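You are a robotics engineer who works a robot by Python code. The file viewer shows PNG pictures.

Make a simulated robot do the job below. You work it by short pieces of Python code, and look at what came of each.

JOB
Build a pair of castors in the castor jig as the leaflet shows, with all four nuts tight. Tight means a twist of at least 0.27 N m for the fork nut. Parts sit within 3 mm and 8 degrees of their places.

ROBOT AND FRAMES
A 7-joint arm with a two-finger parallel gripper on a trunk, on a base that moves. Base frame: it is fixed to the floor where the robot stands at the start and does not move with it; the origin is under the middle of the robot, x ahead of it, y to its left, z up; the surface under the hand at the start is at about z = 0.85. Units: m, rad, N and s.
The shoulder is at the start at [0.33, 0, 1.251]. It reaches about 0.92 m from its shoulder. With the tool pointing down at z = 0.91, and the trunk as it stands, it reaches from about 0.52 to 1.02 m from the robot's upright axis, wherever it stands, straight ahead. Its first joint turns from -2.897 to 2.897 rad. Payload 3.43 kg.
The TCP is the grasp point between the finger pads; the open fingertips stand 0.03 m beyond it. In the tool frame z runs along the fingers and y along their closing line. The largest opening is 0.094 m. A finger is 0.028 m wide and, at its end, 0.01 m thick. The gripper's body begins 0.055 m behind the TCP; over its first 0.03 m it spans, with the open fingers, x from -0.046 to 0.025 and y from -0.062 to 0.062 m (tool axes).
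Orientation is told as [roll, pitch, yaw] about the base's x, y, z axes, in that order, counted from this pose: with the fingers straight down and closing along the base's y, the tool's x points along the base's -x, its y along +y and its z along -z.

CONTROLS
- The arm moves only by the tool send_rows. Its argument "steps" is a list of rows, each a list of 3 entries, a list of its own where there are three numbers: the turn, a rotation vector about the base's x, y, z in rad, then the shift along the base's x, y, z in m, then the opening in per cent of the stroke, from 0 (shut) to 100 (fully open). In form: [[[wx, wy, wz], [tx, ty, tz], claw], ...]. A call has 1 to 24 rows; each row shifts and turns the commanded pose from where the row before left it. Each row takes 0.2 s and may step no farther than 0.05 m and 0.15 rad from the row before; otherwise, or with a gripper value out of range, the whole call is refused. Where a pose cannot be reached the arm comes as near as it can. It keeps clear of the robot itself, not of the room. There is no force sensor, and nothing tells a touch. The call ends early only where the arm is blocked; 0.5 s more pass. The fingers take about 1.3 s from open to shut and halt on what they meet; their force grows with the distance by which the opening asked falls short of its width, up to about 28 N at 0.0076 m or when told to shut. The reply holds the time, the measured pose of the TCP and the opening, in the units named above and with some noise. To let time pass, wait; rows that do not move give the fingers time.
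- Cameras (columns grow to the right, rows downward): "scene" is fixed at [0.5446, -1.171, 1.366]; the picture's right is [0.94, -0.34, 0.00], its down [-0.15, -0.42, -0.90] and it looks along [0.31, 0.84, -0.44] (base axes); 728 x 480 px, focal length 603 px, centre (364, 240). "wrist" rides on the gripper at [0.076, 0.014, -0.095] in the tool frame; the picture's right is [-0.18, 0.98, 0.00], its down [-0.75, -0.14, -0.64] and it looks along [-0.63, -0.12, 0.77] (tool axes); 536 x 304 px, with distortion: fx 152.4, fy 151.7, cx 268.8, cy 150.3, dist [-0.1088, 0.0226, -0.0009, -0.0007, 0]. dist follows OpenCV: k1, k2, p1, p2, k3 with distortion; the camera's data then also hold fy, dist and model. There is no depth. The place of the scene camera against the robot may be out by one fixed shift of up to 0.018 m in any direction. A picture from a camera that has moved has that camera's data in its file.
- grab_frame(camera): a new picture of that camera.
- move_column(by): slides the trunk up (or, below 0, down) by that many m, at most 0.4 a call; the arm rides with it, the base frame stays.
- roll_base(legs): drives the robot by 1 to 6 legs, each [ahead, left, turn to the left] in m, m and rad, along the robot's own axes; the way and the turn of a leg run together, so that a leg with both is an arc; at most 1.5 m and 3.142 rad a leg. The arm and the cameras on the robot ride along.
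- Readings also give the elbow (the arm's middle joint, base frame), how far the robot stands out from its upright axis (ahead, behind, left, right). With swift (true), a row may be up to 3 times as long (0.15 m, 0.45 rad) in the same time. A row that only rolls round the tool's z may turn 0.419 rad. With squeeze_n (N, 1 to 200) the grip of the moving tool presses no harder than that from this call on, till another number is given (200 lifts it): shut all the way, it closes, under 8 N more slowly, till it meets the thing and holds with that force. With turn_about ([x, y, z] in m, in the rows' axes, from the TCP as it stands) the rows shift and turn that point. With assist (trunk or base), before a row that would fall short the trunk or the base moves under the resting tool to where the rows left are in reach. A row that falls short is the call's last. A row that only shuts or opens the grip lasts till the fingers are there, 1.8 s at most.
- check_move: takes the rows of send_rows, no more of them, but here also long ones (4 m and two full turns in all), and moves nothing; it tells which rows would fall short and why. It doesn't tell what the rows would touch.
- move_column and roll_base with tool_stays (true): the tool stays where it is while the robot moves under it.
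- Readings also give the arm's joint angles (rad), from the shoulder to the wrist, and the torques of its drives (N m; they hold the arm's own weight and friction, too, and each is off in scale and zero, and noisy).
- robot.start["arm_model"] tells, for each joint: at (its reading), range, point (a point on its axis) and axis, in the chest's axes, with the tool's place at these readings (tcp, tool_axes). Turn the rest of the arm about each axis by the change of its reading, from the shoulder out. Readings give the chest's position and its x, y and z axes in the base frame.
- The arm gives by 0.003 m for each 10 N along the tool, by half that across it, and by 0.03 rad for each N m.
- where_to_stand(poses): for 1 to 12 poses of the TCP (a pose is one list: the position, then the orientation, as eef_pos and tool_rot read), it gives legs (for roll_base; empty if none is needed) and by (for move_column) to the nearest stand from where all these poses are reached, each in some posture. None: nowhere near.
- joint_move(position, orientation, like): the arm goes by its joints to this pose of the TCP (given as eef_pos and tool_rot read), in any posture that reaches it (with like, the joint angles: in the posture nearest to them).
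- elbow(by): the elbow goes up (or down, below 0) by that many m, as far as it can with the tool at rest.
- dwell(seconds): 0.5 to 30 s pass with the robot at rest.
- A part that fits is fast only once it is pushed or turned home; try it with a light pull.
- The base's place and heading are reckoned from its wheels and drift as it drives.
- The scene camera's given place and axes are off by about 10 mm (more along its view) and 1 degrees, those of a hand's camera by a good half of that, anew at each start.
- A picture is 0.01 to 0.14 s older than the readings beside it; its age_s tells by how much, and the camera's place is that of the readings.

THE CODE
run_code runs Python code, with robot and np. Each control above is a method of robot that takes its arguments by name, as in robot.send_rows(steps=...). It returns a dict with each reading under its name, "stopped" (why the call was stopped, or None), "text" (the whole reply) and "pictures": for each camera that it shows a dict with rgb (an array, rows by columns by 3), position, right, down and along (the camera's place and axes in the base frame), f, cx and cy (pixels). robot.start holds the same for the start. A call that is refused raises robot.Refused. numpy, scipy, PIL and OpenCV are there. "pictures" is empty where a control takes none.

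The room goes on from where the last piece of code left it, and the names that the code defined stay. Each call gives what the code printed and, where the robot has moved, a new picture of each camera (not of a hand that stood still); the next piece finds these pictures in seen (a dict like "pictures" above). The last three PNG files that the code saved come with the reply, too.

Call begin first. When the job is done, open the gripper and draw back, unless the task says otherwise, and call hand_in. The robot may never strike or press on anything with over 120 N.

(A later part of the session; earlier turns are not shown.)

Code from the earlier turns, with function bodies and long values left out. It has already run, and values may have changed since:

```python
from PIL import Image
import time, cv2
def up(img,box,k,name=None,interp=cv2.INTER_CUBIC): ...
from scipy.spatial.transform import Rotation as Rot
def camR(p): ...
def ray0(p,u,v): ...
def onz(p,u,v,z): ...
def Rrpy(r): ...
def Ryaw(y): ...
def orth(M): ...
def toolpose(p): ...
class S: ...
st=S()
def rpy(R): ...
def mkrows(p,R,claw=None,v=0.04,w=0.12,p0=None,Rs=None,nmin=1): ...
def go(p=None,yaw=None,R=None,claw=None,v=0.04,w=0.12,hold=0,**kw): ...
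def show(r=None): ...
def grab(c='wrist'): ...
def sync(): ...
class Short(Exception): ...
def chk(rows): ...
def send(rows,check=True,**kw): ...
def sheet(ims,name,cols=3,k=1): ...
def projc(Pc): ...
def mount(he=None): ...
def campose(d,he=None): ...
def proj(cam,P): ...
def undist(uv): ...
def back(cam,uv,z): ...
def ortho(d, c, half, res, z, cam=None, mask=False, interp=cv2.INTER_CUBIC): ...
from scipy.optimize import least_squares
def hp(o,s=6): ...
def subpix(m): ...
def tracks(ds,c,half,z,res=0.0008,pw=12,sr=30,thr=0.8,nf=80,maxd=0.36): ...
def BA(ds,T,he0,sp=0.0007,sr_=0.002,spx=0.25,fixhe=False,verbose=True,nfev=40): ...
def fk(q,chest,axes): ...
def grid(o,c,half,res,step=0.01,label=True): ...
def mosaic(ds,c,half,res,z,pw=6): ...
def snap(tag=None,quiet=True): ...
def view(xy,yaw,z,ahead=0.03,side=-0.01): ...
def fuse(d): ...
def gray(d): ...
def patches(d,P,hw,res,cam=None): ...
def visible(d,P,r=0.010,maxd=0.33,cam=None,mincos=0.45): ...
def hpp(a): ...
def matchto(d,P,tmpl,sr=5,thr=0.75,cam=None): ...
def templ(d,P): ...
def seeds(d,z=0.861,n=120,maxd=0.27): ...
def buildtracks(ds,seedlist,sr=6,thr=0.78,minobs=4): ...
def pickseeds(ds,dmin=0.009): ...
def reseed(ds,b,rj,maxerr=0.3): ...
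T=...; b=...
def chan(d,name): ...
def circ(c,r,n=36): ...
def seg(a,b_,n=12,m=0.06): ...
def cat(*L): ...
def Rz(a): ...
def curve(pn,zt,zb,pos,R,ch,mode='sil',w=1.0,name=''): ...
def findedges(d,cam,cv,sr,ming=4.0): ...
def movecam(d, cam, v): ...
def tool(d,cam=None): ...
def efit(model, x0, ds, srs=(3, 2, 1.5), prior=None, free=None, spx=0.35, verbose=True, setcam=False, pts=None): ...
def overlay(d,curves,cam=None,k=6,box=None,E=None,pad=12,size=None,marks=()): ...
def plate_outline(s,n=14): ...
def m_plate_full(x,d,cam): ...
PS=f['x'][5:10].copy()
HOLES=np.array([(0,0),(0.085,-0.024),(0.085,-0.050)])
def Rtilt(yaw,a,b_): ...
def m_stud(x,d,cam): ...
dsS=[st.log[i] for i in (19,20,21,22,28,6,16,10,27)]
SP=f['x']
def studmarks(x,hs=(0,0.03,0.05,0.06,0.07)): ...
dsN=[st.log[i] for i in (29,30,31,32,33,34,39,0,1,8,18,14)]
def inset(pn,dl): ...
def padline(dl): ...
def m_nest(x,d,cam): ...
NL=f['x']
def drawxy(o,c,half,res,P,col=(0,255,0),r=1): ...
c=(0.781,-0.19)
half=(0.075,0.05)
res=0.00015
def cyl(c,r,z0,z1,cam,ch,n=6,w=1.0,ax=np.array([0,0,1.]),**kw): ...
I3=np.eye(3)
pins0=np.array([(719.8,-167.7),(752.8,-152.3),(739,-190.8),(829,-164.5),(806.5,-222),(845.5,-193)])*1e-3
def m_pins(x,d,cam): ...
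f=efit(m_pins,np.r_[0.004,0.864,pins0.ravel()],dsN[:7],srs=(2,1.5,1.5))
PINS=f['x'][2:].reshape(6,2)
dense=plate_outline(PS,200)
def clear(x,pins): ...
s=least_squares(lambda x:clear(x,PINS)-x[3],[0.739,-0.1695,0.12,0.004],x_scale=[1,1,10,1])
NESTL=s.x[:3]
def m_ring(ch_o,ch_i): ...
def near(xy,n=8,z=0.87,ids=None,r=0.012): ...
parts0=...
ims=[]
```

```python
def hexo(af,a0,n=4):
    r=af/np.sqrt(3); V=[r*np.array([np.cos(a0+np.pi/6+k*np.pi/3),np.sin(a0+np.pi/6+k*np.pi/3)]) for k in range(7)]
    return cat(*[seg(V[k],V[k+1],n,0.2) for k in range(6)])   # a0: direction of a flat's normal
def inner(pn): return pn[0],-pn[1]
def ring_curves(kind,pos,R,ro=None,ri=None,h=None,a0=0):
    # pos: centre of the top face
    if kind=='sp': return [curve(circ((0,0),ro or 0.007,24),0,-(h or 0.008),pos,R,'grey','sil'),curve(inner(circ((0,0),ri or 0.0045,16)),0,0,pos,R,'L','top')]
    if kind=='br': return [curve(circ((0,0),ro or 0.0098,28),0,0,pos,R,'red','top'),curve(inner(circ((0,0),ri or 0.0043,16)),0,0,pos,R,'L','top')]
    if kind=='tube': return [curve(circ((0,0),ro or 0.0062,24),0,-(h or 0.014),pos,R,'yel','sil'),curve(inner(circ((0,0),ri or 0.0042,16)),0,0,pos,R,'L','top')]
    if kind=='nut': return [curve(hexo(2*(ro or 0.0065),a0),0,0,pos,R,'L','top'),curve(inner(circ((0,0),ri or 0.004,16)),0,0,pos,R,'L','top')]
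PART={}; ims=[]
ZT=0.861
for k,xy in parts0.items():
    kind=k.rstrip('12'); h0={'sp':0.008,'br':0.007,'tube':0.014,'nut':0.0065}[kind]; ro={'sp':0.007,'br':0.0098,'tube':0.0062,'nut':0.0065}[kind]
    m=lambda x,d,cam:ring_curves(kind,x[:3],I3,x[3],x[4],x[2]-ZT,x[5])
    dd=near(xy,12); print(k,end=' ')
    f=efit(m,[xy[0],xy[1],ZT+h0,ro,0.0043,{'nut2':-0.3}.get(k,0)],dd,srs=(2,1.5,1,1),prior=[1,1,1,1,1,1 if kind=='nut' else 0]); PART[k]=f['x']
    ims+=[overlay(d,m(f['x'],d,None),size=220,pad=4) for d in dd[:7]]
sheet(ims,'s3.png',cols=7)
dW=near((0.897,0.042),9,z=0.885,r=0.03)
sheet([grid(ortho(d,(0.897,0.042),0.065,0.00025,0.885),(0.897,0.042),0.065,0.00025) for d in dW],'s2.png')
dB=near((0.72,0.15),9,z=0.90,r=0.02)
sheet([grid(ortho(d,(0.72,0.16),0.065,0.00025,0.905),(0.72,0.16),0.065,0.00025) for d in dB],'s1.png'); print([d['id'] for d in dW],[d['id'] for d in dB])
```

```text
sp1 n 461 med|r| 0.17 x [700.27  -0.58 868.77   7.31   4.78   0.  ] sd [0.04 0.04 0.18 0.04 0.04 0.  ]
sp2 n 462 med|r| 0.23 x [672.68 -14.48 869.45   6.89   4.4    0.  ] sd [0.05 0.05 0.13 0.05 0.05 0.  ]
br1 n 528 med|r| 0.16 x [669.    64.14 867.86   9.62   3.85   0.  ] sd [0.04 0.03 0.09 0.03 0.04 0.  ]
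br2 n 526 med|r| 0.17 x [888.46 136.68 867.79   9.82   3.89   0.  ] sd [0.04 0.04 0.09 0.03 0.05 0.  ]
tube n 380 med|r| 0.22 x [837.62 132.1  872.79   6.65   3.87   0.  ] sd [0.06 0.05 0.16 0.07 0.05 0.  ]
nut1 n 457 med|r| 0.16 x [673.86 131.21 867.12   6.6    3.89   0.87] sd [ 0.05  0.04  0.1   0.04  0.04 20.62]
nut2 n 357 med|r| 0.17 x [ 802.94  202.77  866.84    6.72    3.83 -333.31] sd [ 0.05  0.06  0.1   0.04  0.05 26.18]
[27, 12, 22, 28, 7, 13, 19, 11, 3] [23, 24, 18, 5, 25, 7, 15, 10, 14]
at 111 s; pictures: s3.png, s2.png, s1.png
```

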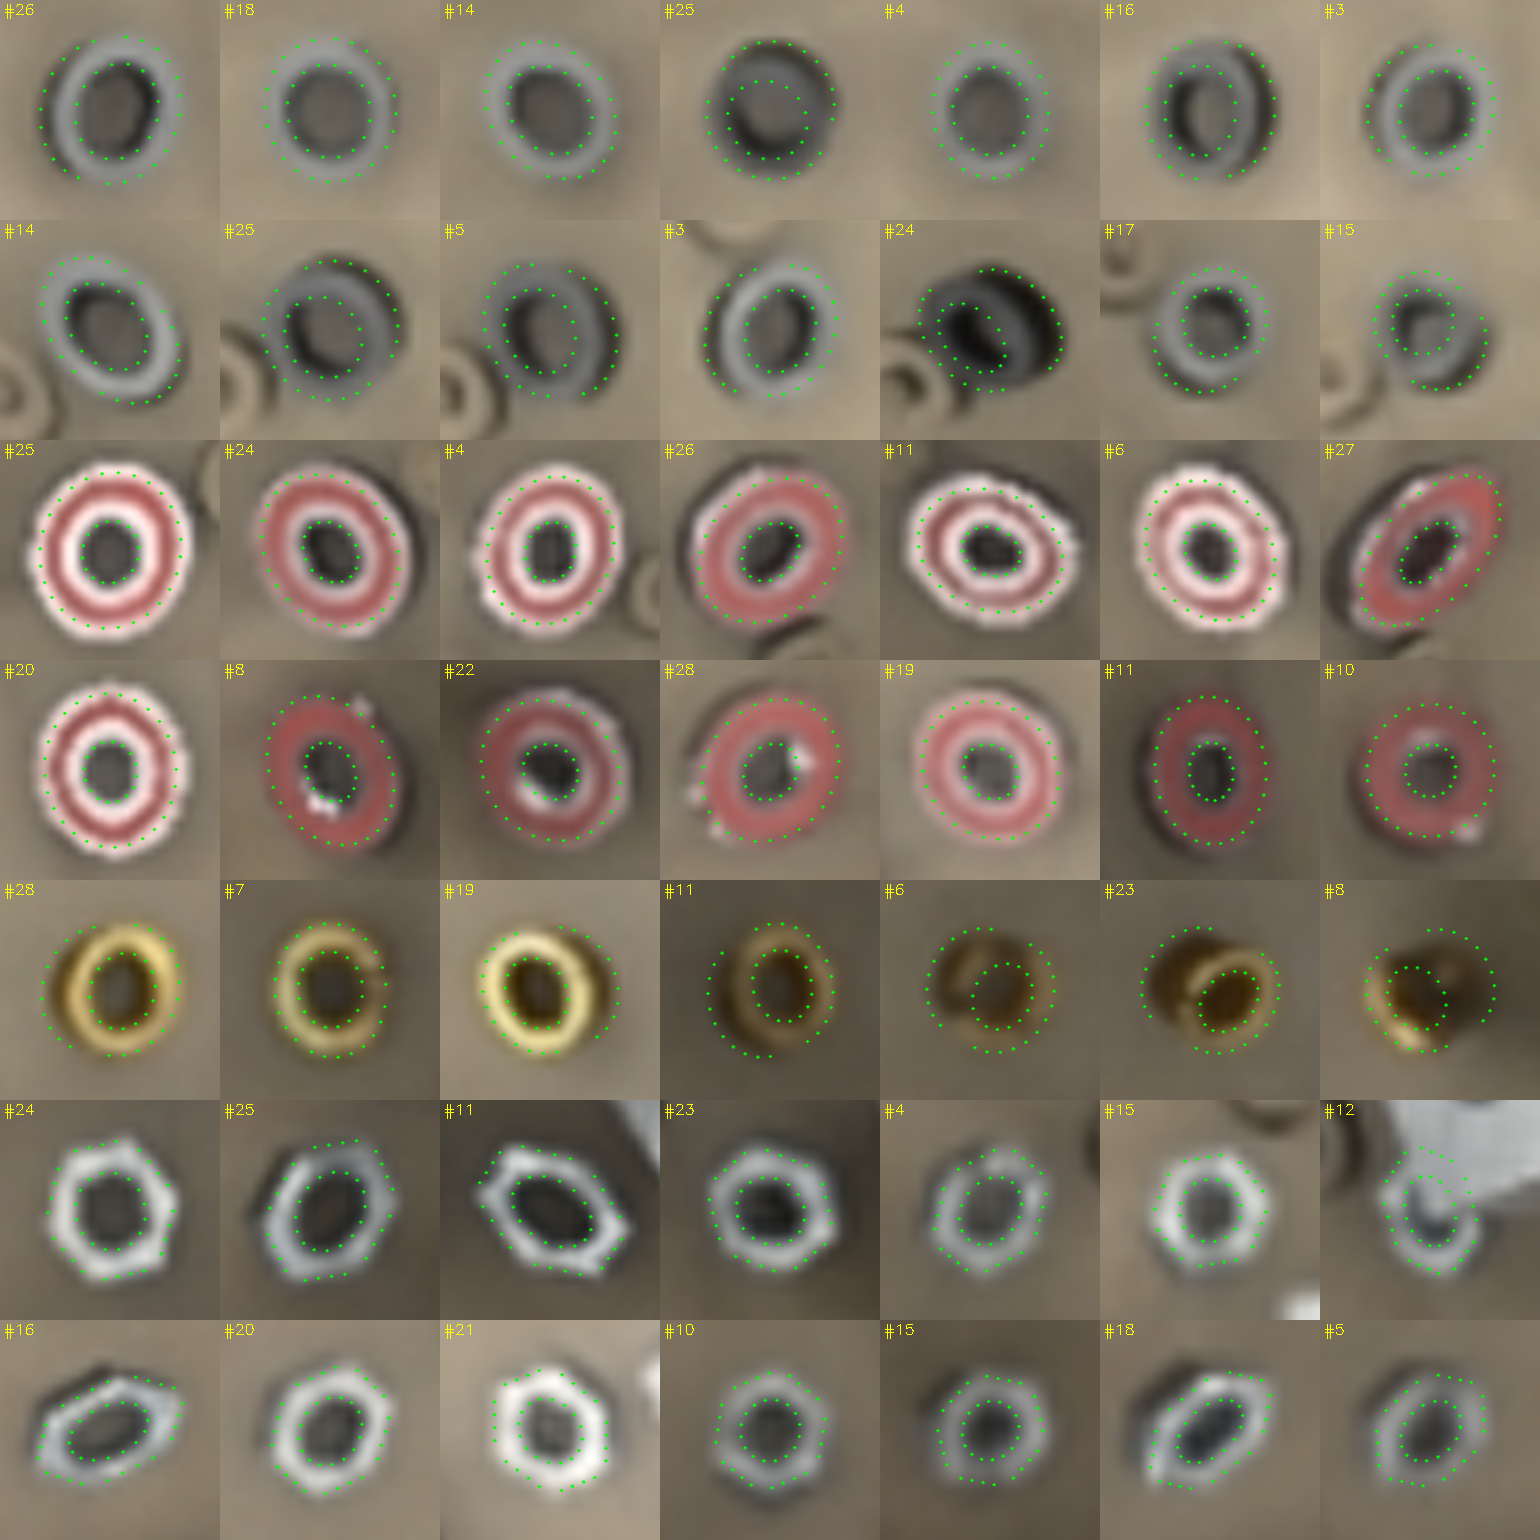

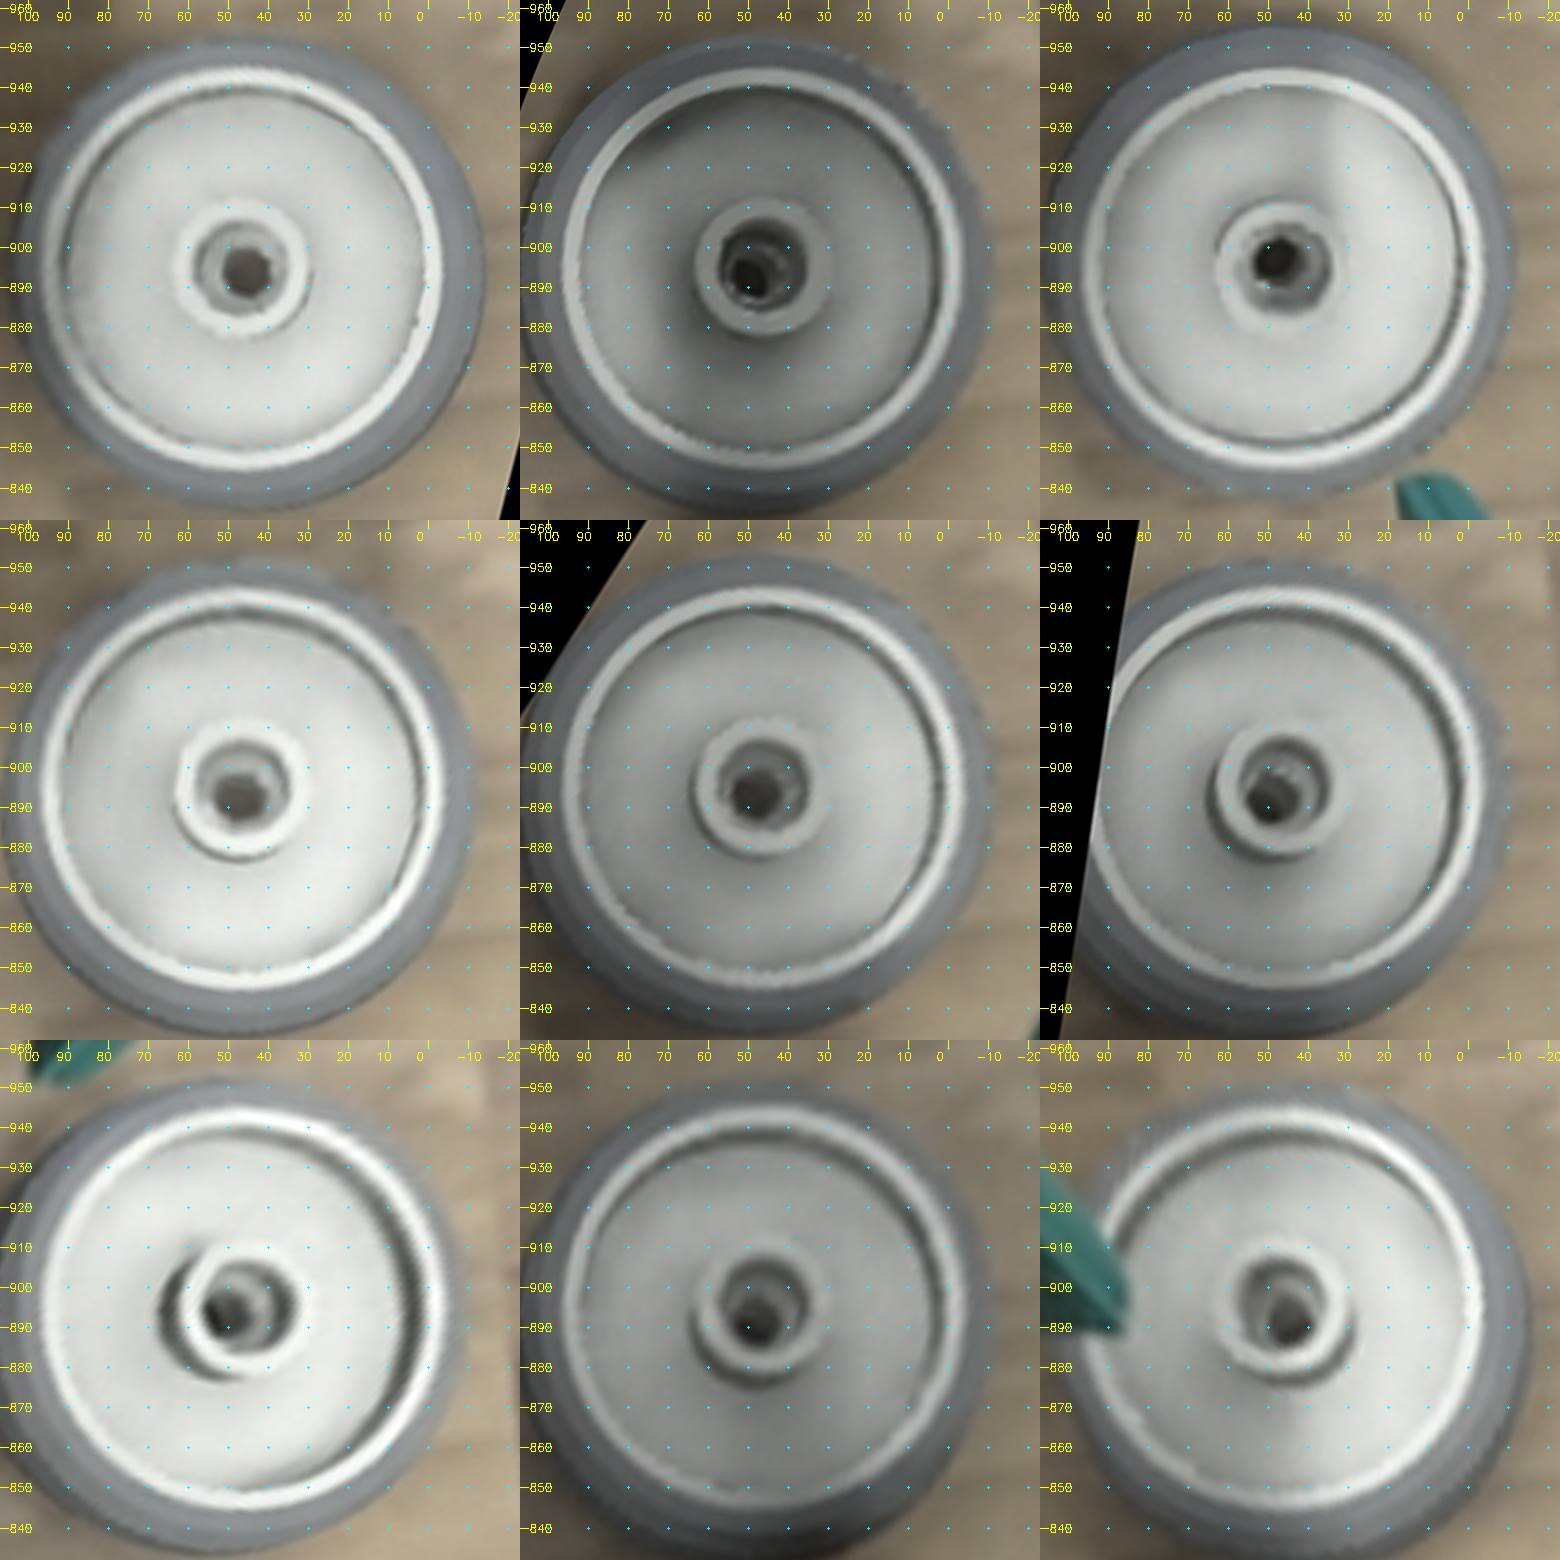

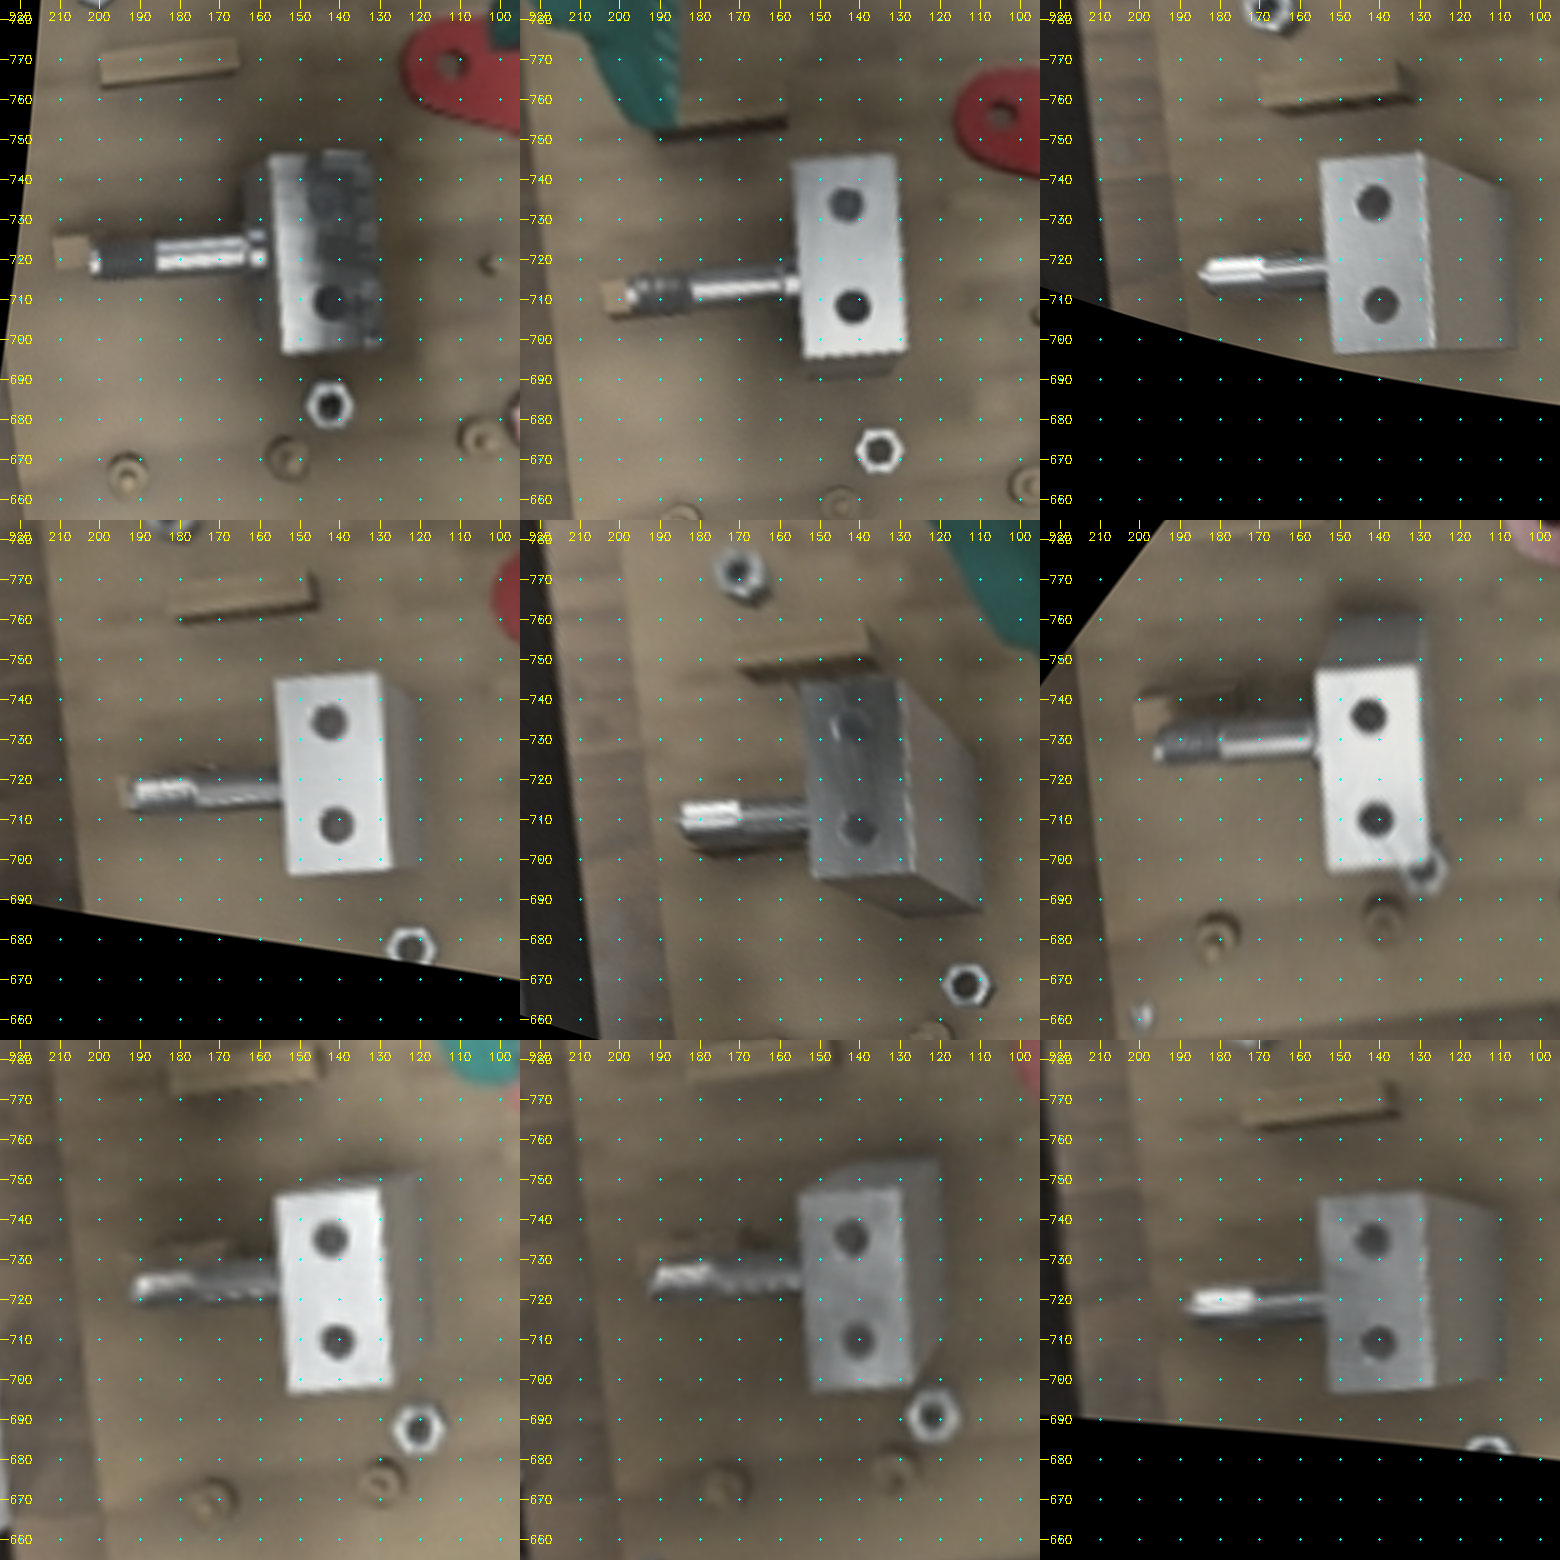

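```python
def wheel_curves(pos,R,s):
    # pos: centre of the hub's top face; s: rim outer r, rim inner r, rim dz, pocket r
    return [curve(circ((0,0),s[0],60),s[2],s[2],pos,R,'L','top'),curve(inner(circ((0,0),s[1],48)),s[2],s[2],pos,R,'L','far',w=0.6),curve(inner(circ((0,0),s[3],20)),0,0,pos,R,'L','top')]
m=lambda x,d,cam:wheel_curves(x[:3],I3,x[3:7])
f=efit(m,[0.895,0.0465,0.887,0.050,0.046,-0.002,0.0115],dW); WH=f['x']
def rect(a,b_,n=10): return cat(seg((a,-b_),(a,b_),2*n),seg((a,b_),(-a,b_),n),seg((-a,b_),(-a,-b_),2*n),seg((-a,-b_),(a,-b_),n))
def block_curves(pos,R,s):
    # pos: top face, midway between the holes; x along the stem
    c=curve(rect(s[0],s[1]),0,0,pos+R@[s[4],0,0],R,'L','top'); c['abs']=True
    return [c]+[curve(inner(circ((0,y),s[3],14)),0,0,pos,R,'L','top') for y in (s[2],-s[2])]
m2=lambda x,d,cam:block_curves(x[:3],Rz(x[3]),x[4:9])
f=efit(m2,[0.7215,0.142,0.903,1.64,0.013,0.025,0.013,0.0043,0],dB[1:]); BL=f['x']
ims=[overlay(d,m(WH,d,None),size=400,pad=8) for d in dW[:4]]+[overlay(d,m2(BL,d,None),size=400,pad=18) for d in dB[:4]]
sheet(ims,'s1.png',cols=4)
def fingerpts(w,zs=(0.03,0.02,0.01,0,-0.01)):
    return np.array([[x,sg*(w/2+t),z] for sg in (1,-1) for x in (-0.014,0,0.014) for t in (0,0.01) for z in zs])
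def showfingers(d,w,box=(170,90,370,210),size=1500):
    tp,R=tool(d); return overlay(d,[],box=box,size=size,marks=[tp+R@p for p in fingerpts(w)]+[tp,tp+R@[0,0,0.03]])
Image.fromarray(showfingers(st.log[29],0.094)).save('s2.png')
up(seen['scene']['rgb'],(220,100,360,260),8,'s3.png');
```

```text
n 834 med|r| 0.12 x [894.81  46.44 886.79  50.03  45.9   -1.56  11.71] sd [0.03 0.03 0.15 0.03 0.08 0.15 0.05]
n 694 med|r| 0.14 x [ 721.81  142.31  902.54 1635.84   13.07   24.88   12.99    4.3     0.02] sd [0.03 0.05 0.07 1.74 0.03 0.04 0.05 0.03 0.05]
at 111 s; pictures: s1.png, s2.png, s3.png
```

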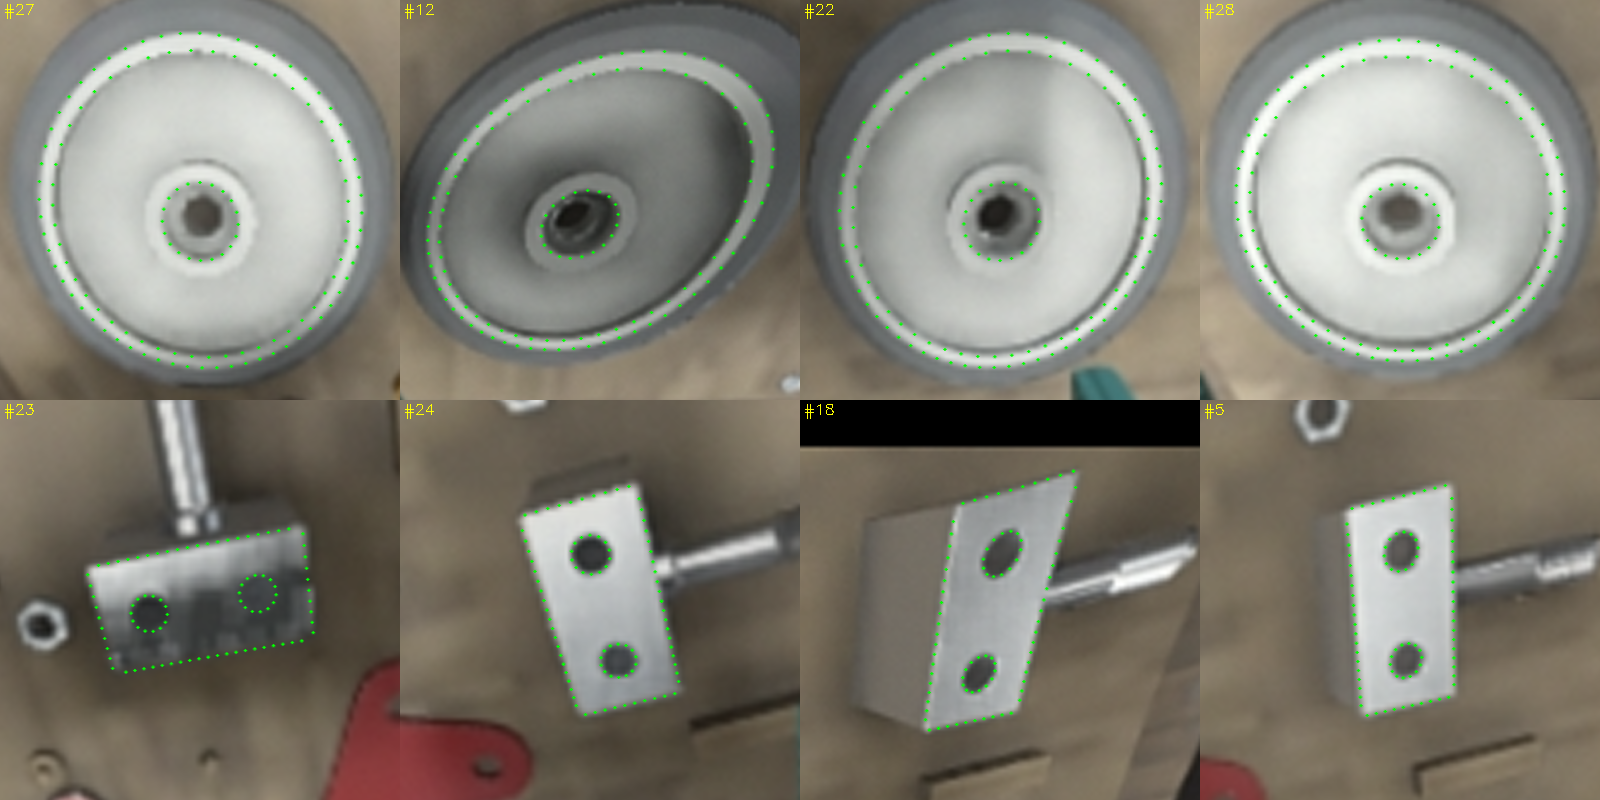

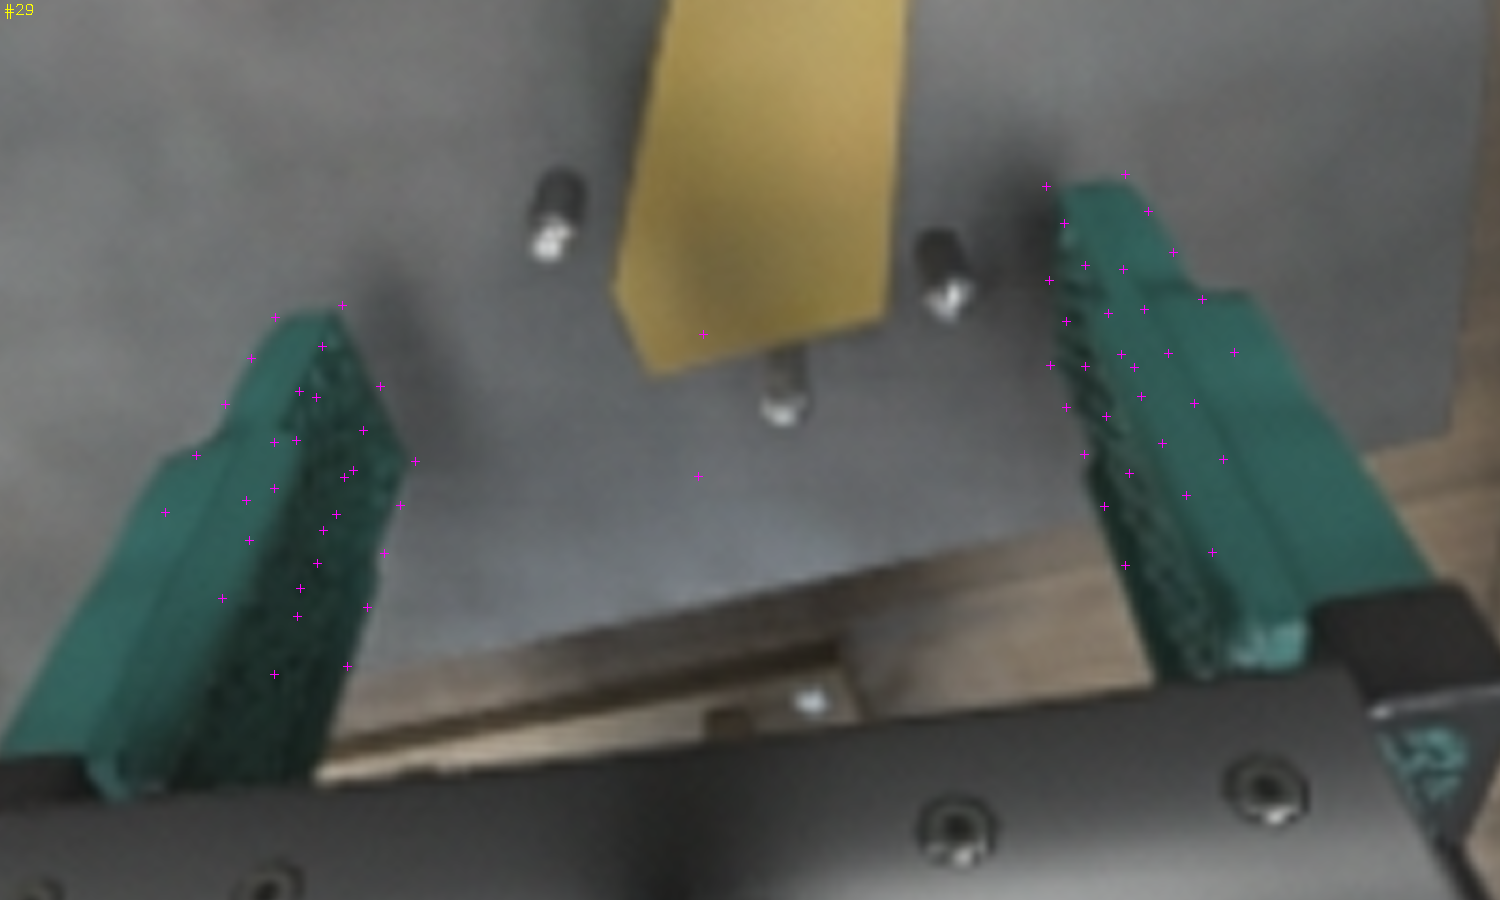

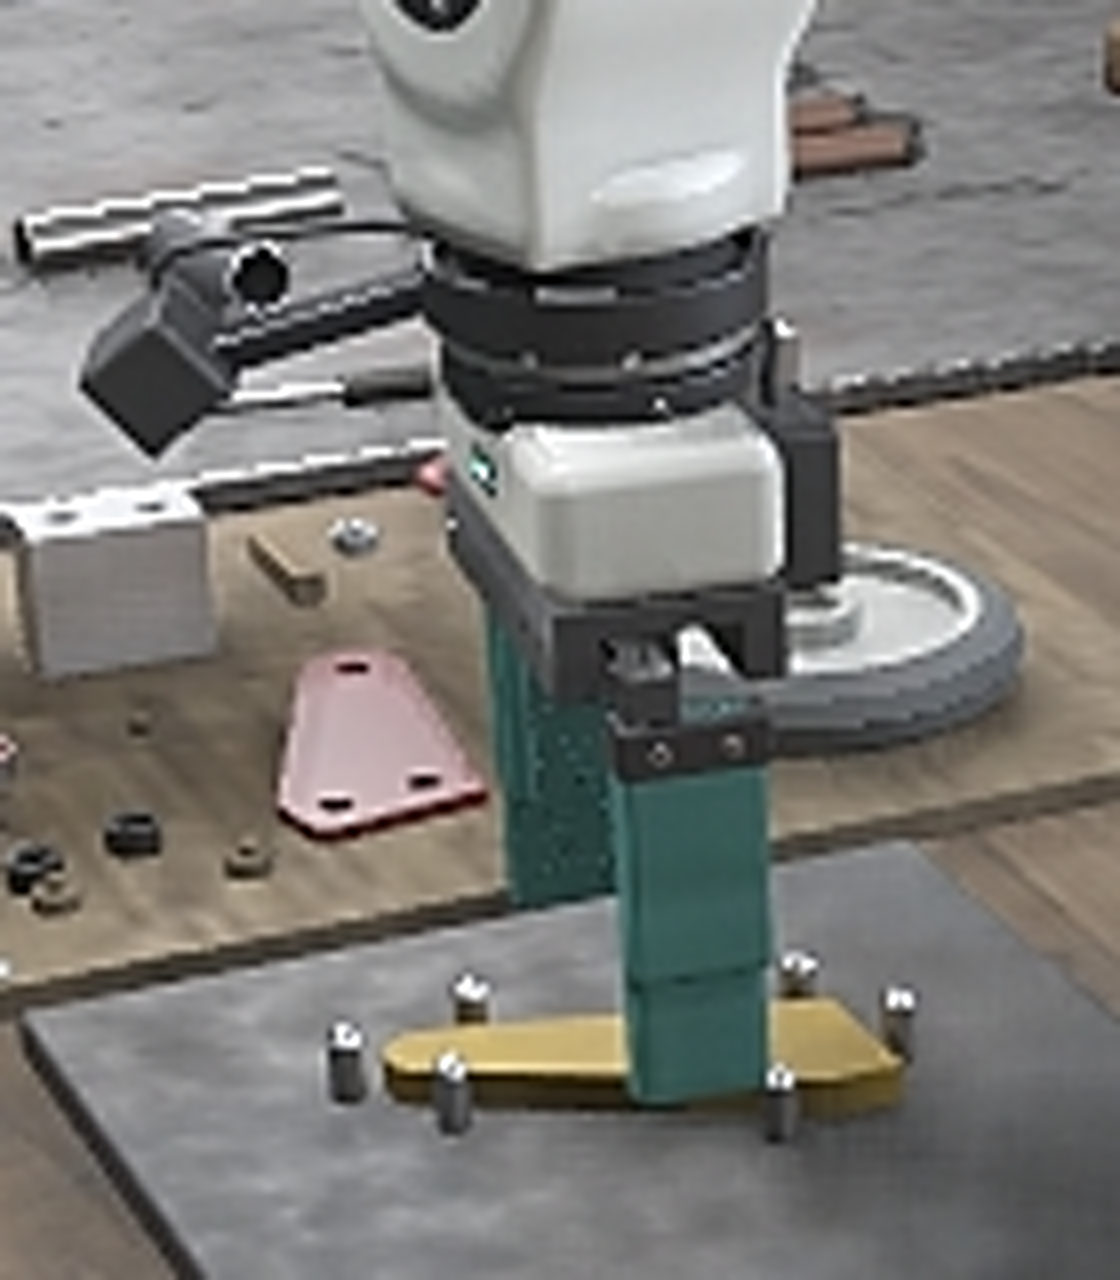

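```python
o=mosaic(st.log,(0.82,-0.36),(0.22,0.32),0.00042,0.864,pw=3)
Image.fromarray(grid(o,(0.82,-0.36),(0.22,0.32),0.00042,0.02)).save('m.png')
```

```text
at 111 s; pictures: m.png
```

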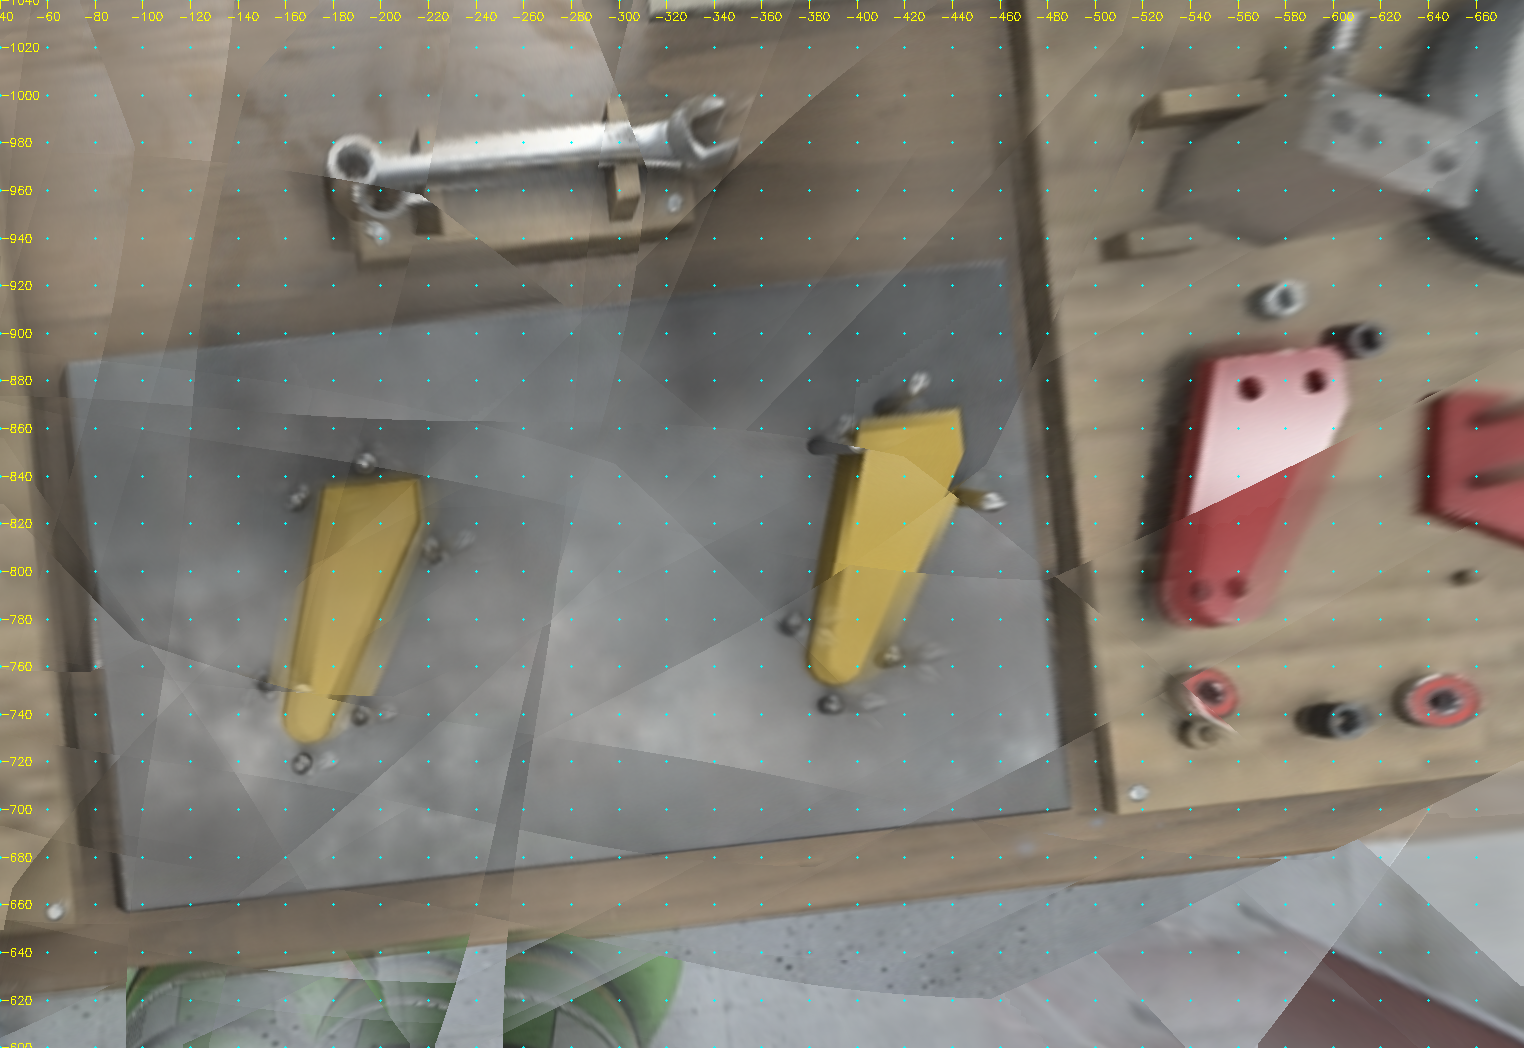

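```python
MAP=dict(P=b['P'].copy(),obs=[{j:u for j,u in o.items()} for P_,o in T])
def trackpts(d):
    j=d['id']; k=(b['J']==j)&(np.linalg.norm(b['e'],axis=1)<0.5)
    return (b['P'][b['I'][k]],np.array([T[i][1][j] for i in b['I'][k]])) if k.sum()>0 else None
PAD0=np.array([0.01098,0.09405,-0.0156,-0.05626,0.07552])
PINLOC=(PINS-NESTL[:2])@Rz(NESTL[2])[:2,:2]
def jig_curves(x):
    pos=np.array([x[0],x[1],x[2]]); R=Rz(x[3])
    return [dict(curve(rect(x[4],x[5],16),0,0,pos,R,'grey','far',w=0.7),maxd=0.33),dict(curve(rect(x[4]+x[6],x[5]+x[6],16),0,0,pos,R,'L','near',w=0.7),maxd=0.33)]
def pad_curves(p,yaw,s): return [dict(curve(plate_outline(s),0,0,np.array(p),Rz(yaw),'yel','top'),maxd=0.36)]
def m_jig(x,d,cam):
    R=Rz(x[3]); a=np.array([x[7],x[8],x[9]])
    return jig_curves(x)+pad_curves(a,x[3],x[12:17])+pad_curves(a+R@[x[10],x[11],0],x[3],x[12:17])
dsJ=[st.log[i] for i in (0,1,2,5,8,14,15,17,18,29,30,31,32,33,34,35,36,37,38,39)]
for d in dsJ: d.pop('cam')
f=efit(m_jig,np.r_[0.794,-0.279,0.864,0.111,0.115,0.2,0,0.7394,-0.1695,0.872,0,-0.22,PAD0],dsJ,srs=(4,3,2,1.5,1.5),free=(0.0012,0.00045),pts=[trackpts(d) for d in dsJ],setcam=True); JG=f['x']
print(f['v']*1e3)
sheet([overlay(d,m_jig(JG,d,None),box=(0,0,536,200),size=800) for d in dsJ[-8:]],'s1.png',cols=2)
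f=efit(m_pins,np.r_[0.004,0.864,PINS.ravel()],dsN[:7],srs=(2,1.5,1.5)); PINS=f['x'][2:].reshape(6,2)
s=least_squares(lambda x:clear(x,PINS)-x[3],[0.739,-0.1695,0.12,0.004],x_scale=[1,1,10,1]); print(s.x*1e3,s.fun*1e3); NESTL=s.x[:3]
```

```text
n 3625 med|r| 0.10 x [ 794.24 -279.62  861.58  109.6   117.53  200.39   -0.55  739.35 -169.43  872.     -0.   -220.81   11.02   93.99  -15.84  -56.46   75.53] sd [0.07 0.15 0.21 0.5  0.11 0.21 0.24 0.06 0.04 0.07 0.12 0.1  0.03 0.07 0.08 0.08 0.13]
[[-0.0312  0.181   0.4145 -0.3004 -0.1604  0.0349]
 [-0.0291 -0.2593 -0.2415  0.5534 -0.1222 -0.9462]
 [ 0.5012  0.2299  1.99    0.0943  0.4261 -0.5096]
 [ 0.285  -0.4724 -0.2923 -0.0337 -0.2135  0.2099]
 [ 2.6489  0.2545 -1.1265 -0.2071 -0.1472 -0.175 ]
 [-0.0422 -0.0921 -0.0172  0.2992 -0.4599  0.2753]
 [-0.505  -0.1856 -0.8406  0.2945  0.3537  0.4221]
 [-0.961   0.8259  0.3625 -0.5474  0.3622  0.5816]
 [ 1.6227  0.0132  0.0574 -0.1067  0.6554 -0.3348]
 [ 0.2567  0.7659 -0.361   0.3805 -0.7592  0.3465]
 [-0.3124 -0.207   0.6568  0.4979 -0.0825 -0.1164]
 [-1.2226  0.4055 -2.7431  0.0565 -0.1486  0.1662]
 [-0.2353  0.1767 -0.9927 -0.2039  0.0836 -0.0863]
 [ 0.699  -0.1705 -1.102  -0.4295  0.3125 -0.0413]
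 [ 0.6632  0.2806 -0.4896 -0.2618 -0.6722  0.3469]
 [ 0.6774 -0.4615 -1.728   0.0416  0.6105  0.6642]
 [ 0.1846 -0.3689  0.2304  0.1474 -0.0743 -0.1609]
 [ 1.261   0.4029  1.308  -0.375  -0.0106  0.2896]
 [-1.9442  0.7534 -1.1853  0.1891 -0.6937  1.1321]
 [-0.7798 -0.3516 -2.0932  0.9192  0.4425 -0.8608]]
n 560 med|r| 0.16 x [   3.9   863.7   719.75 -167.6   752.87 -152.08  739.01 -190.93  828.8  -164.7   806.86 -222.3   844.29 -192.8 ] sd [0.03 0.18 0.06 0.05 0.06 0.06 0.05 0.06 0.11 0.08 0.1  0.08 0.19 0.15]
[ 738.9229 -169.4556  111.279     4.482 ] [-0.0978  0.0664  0.0877  0.0272 -0.0051 -0.0784]
at 111 s; pictures: s1.png
```

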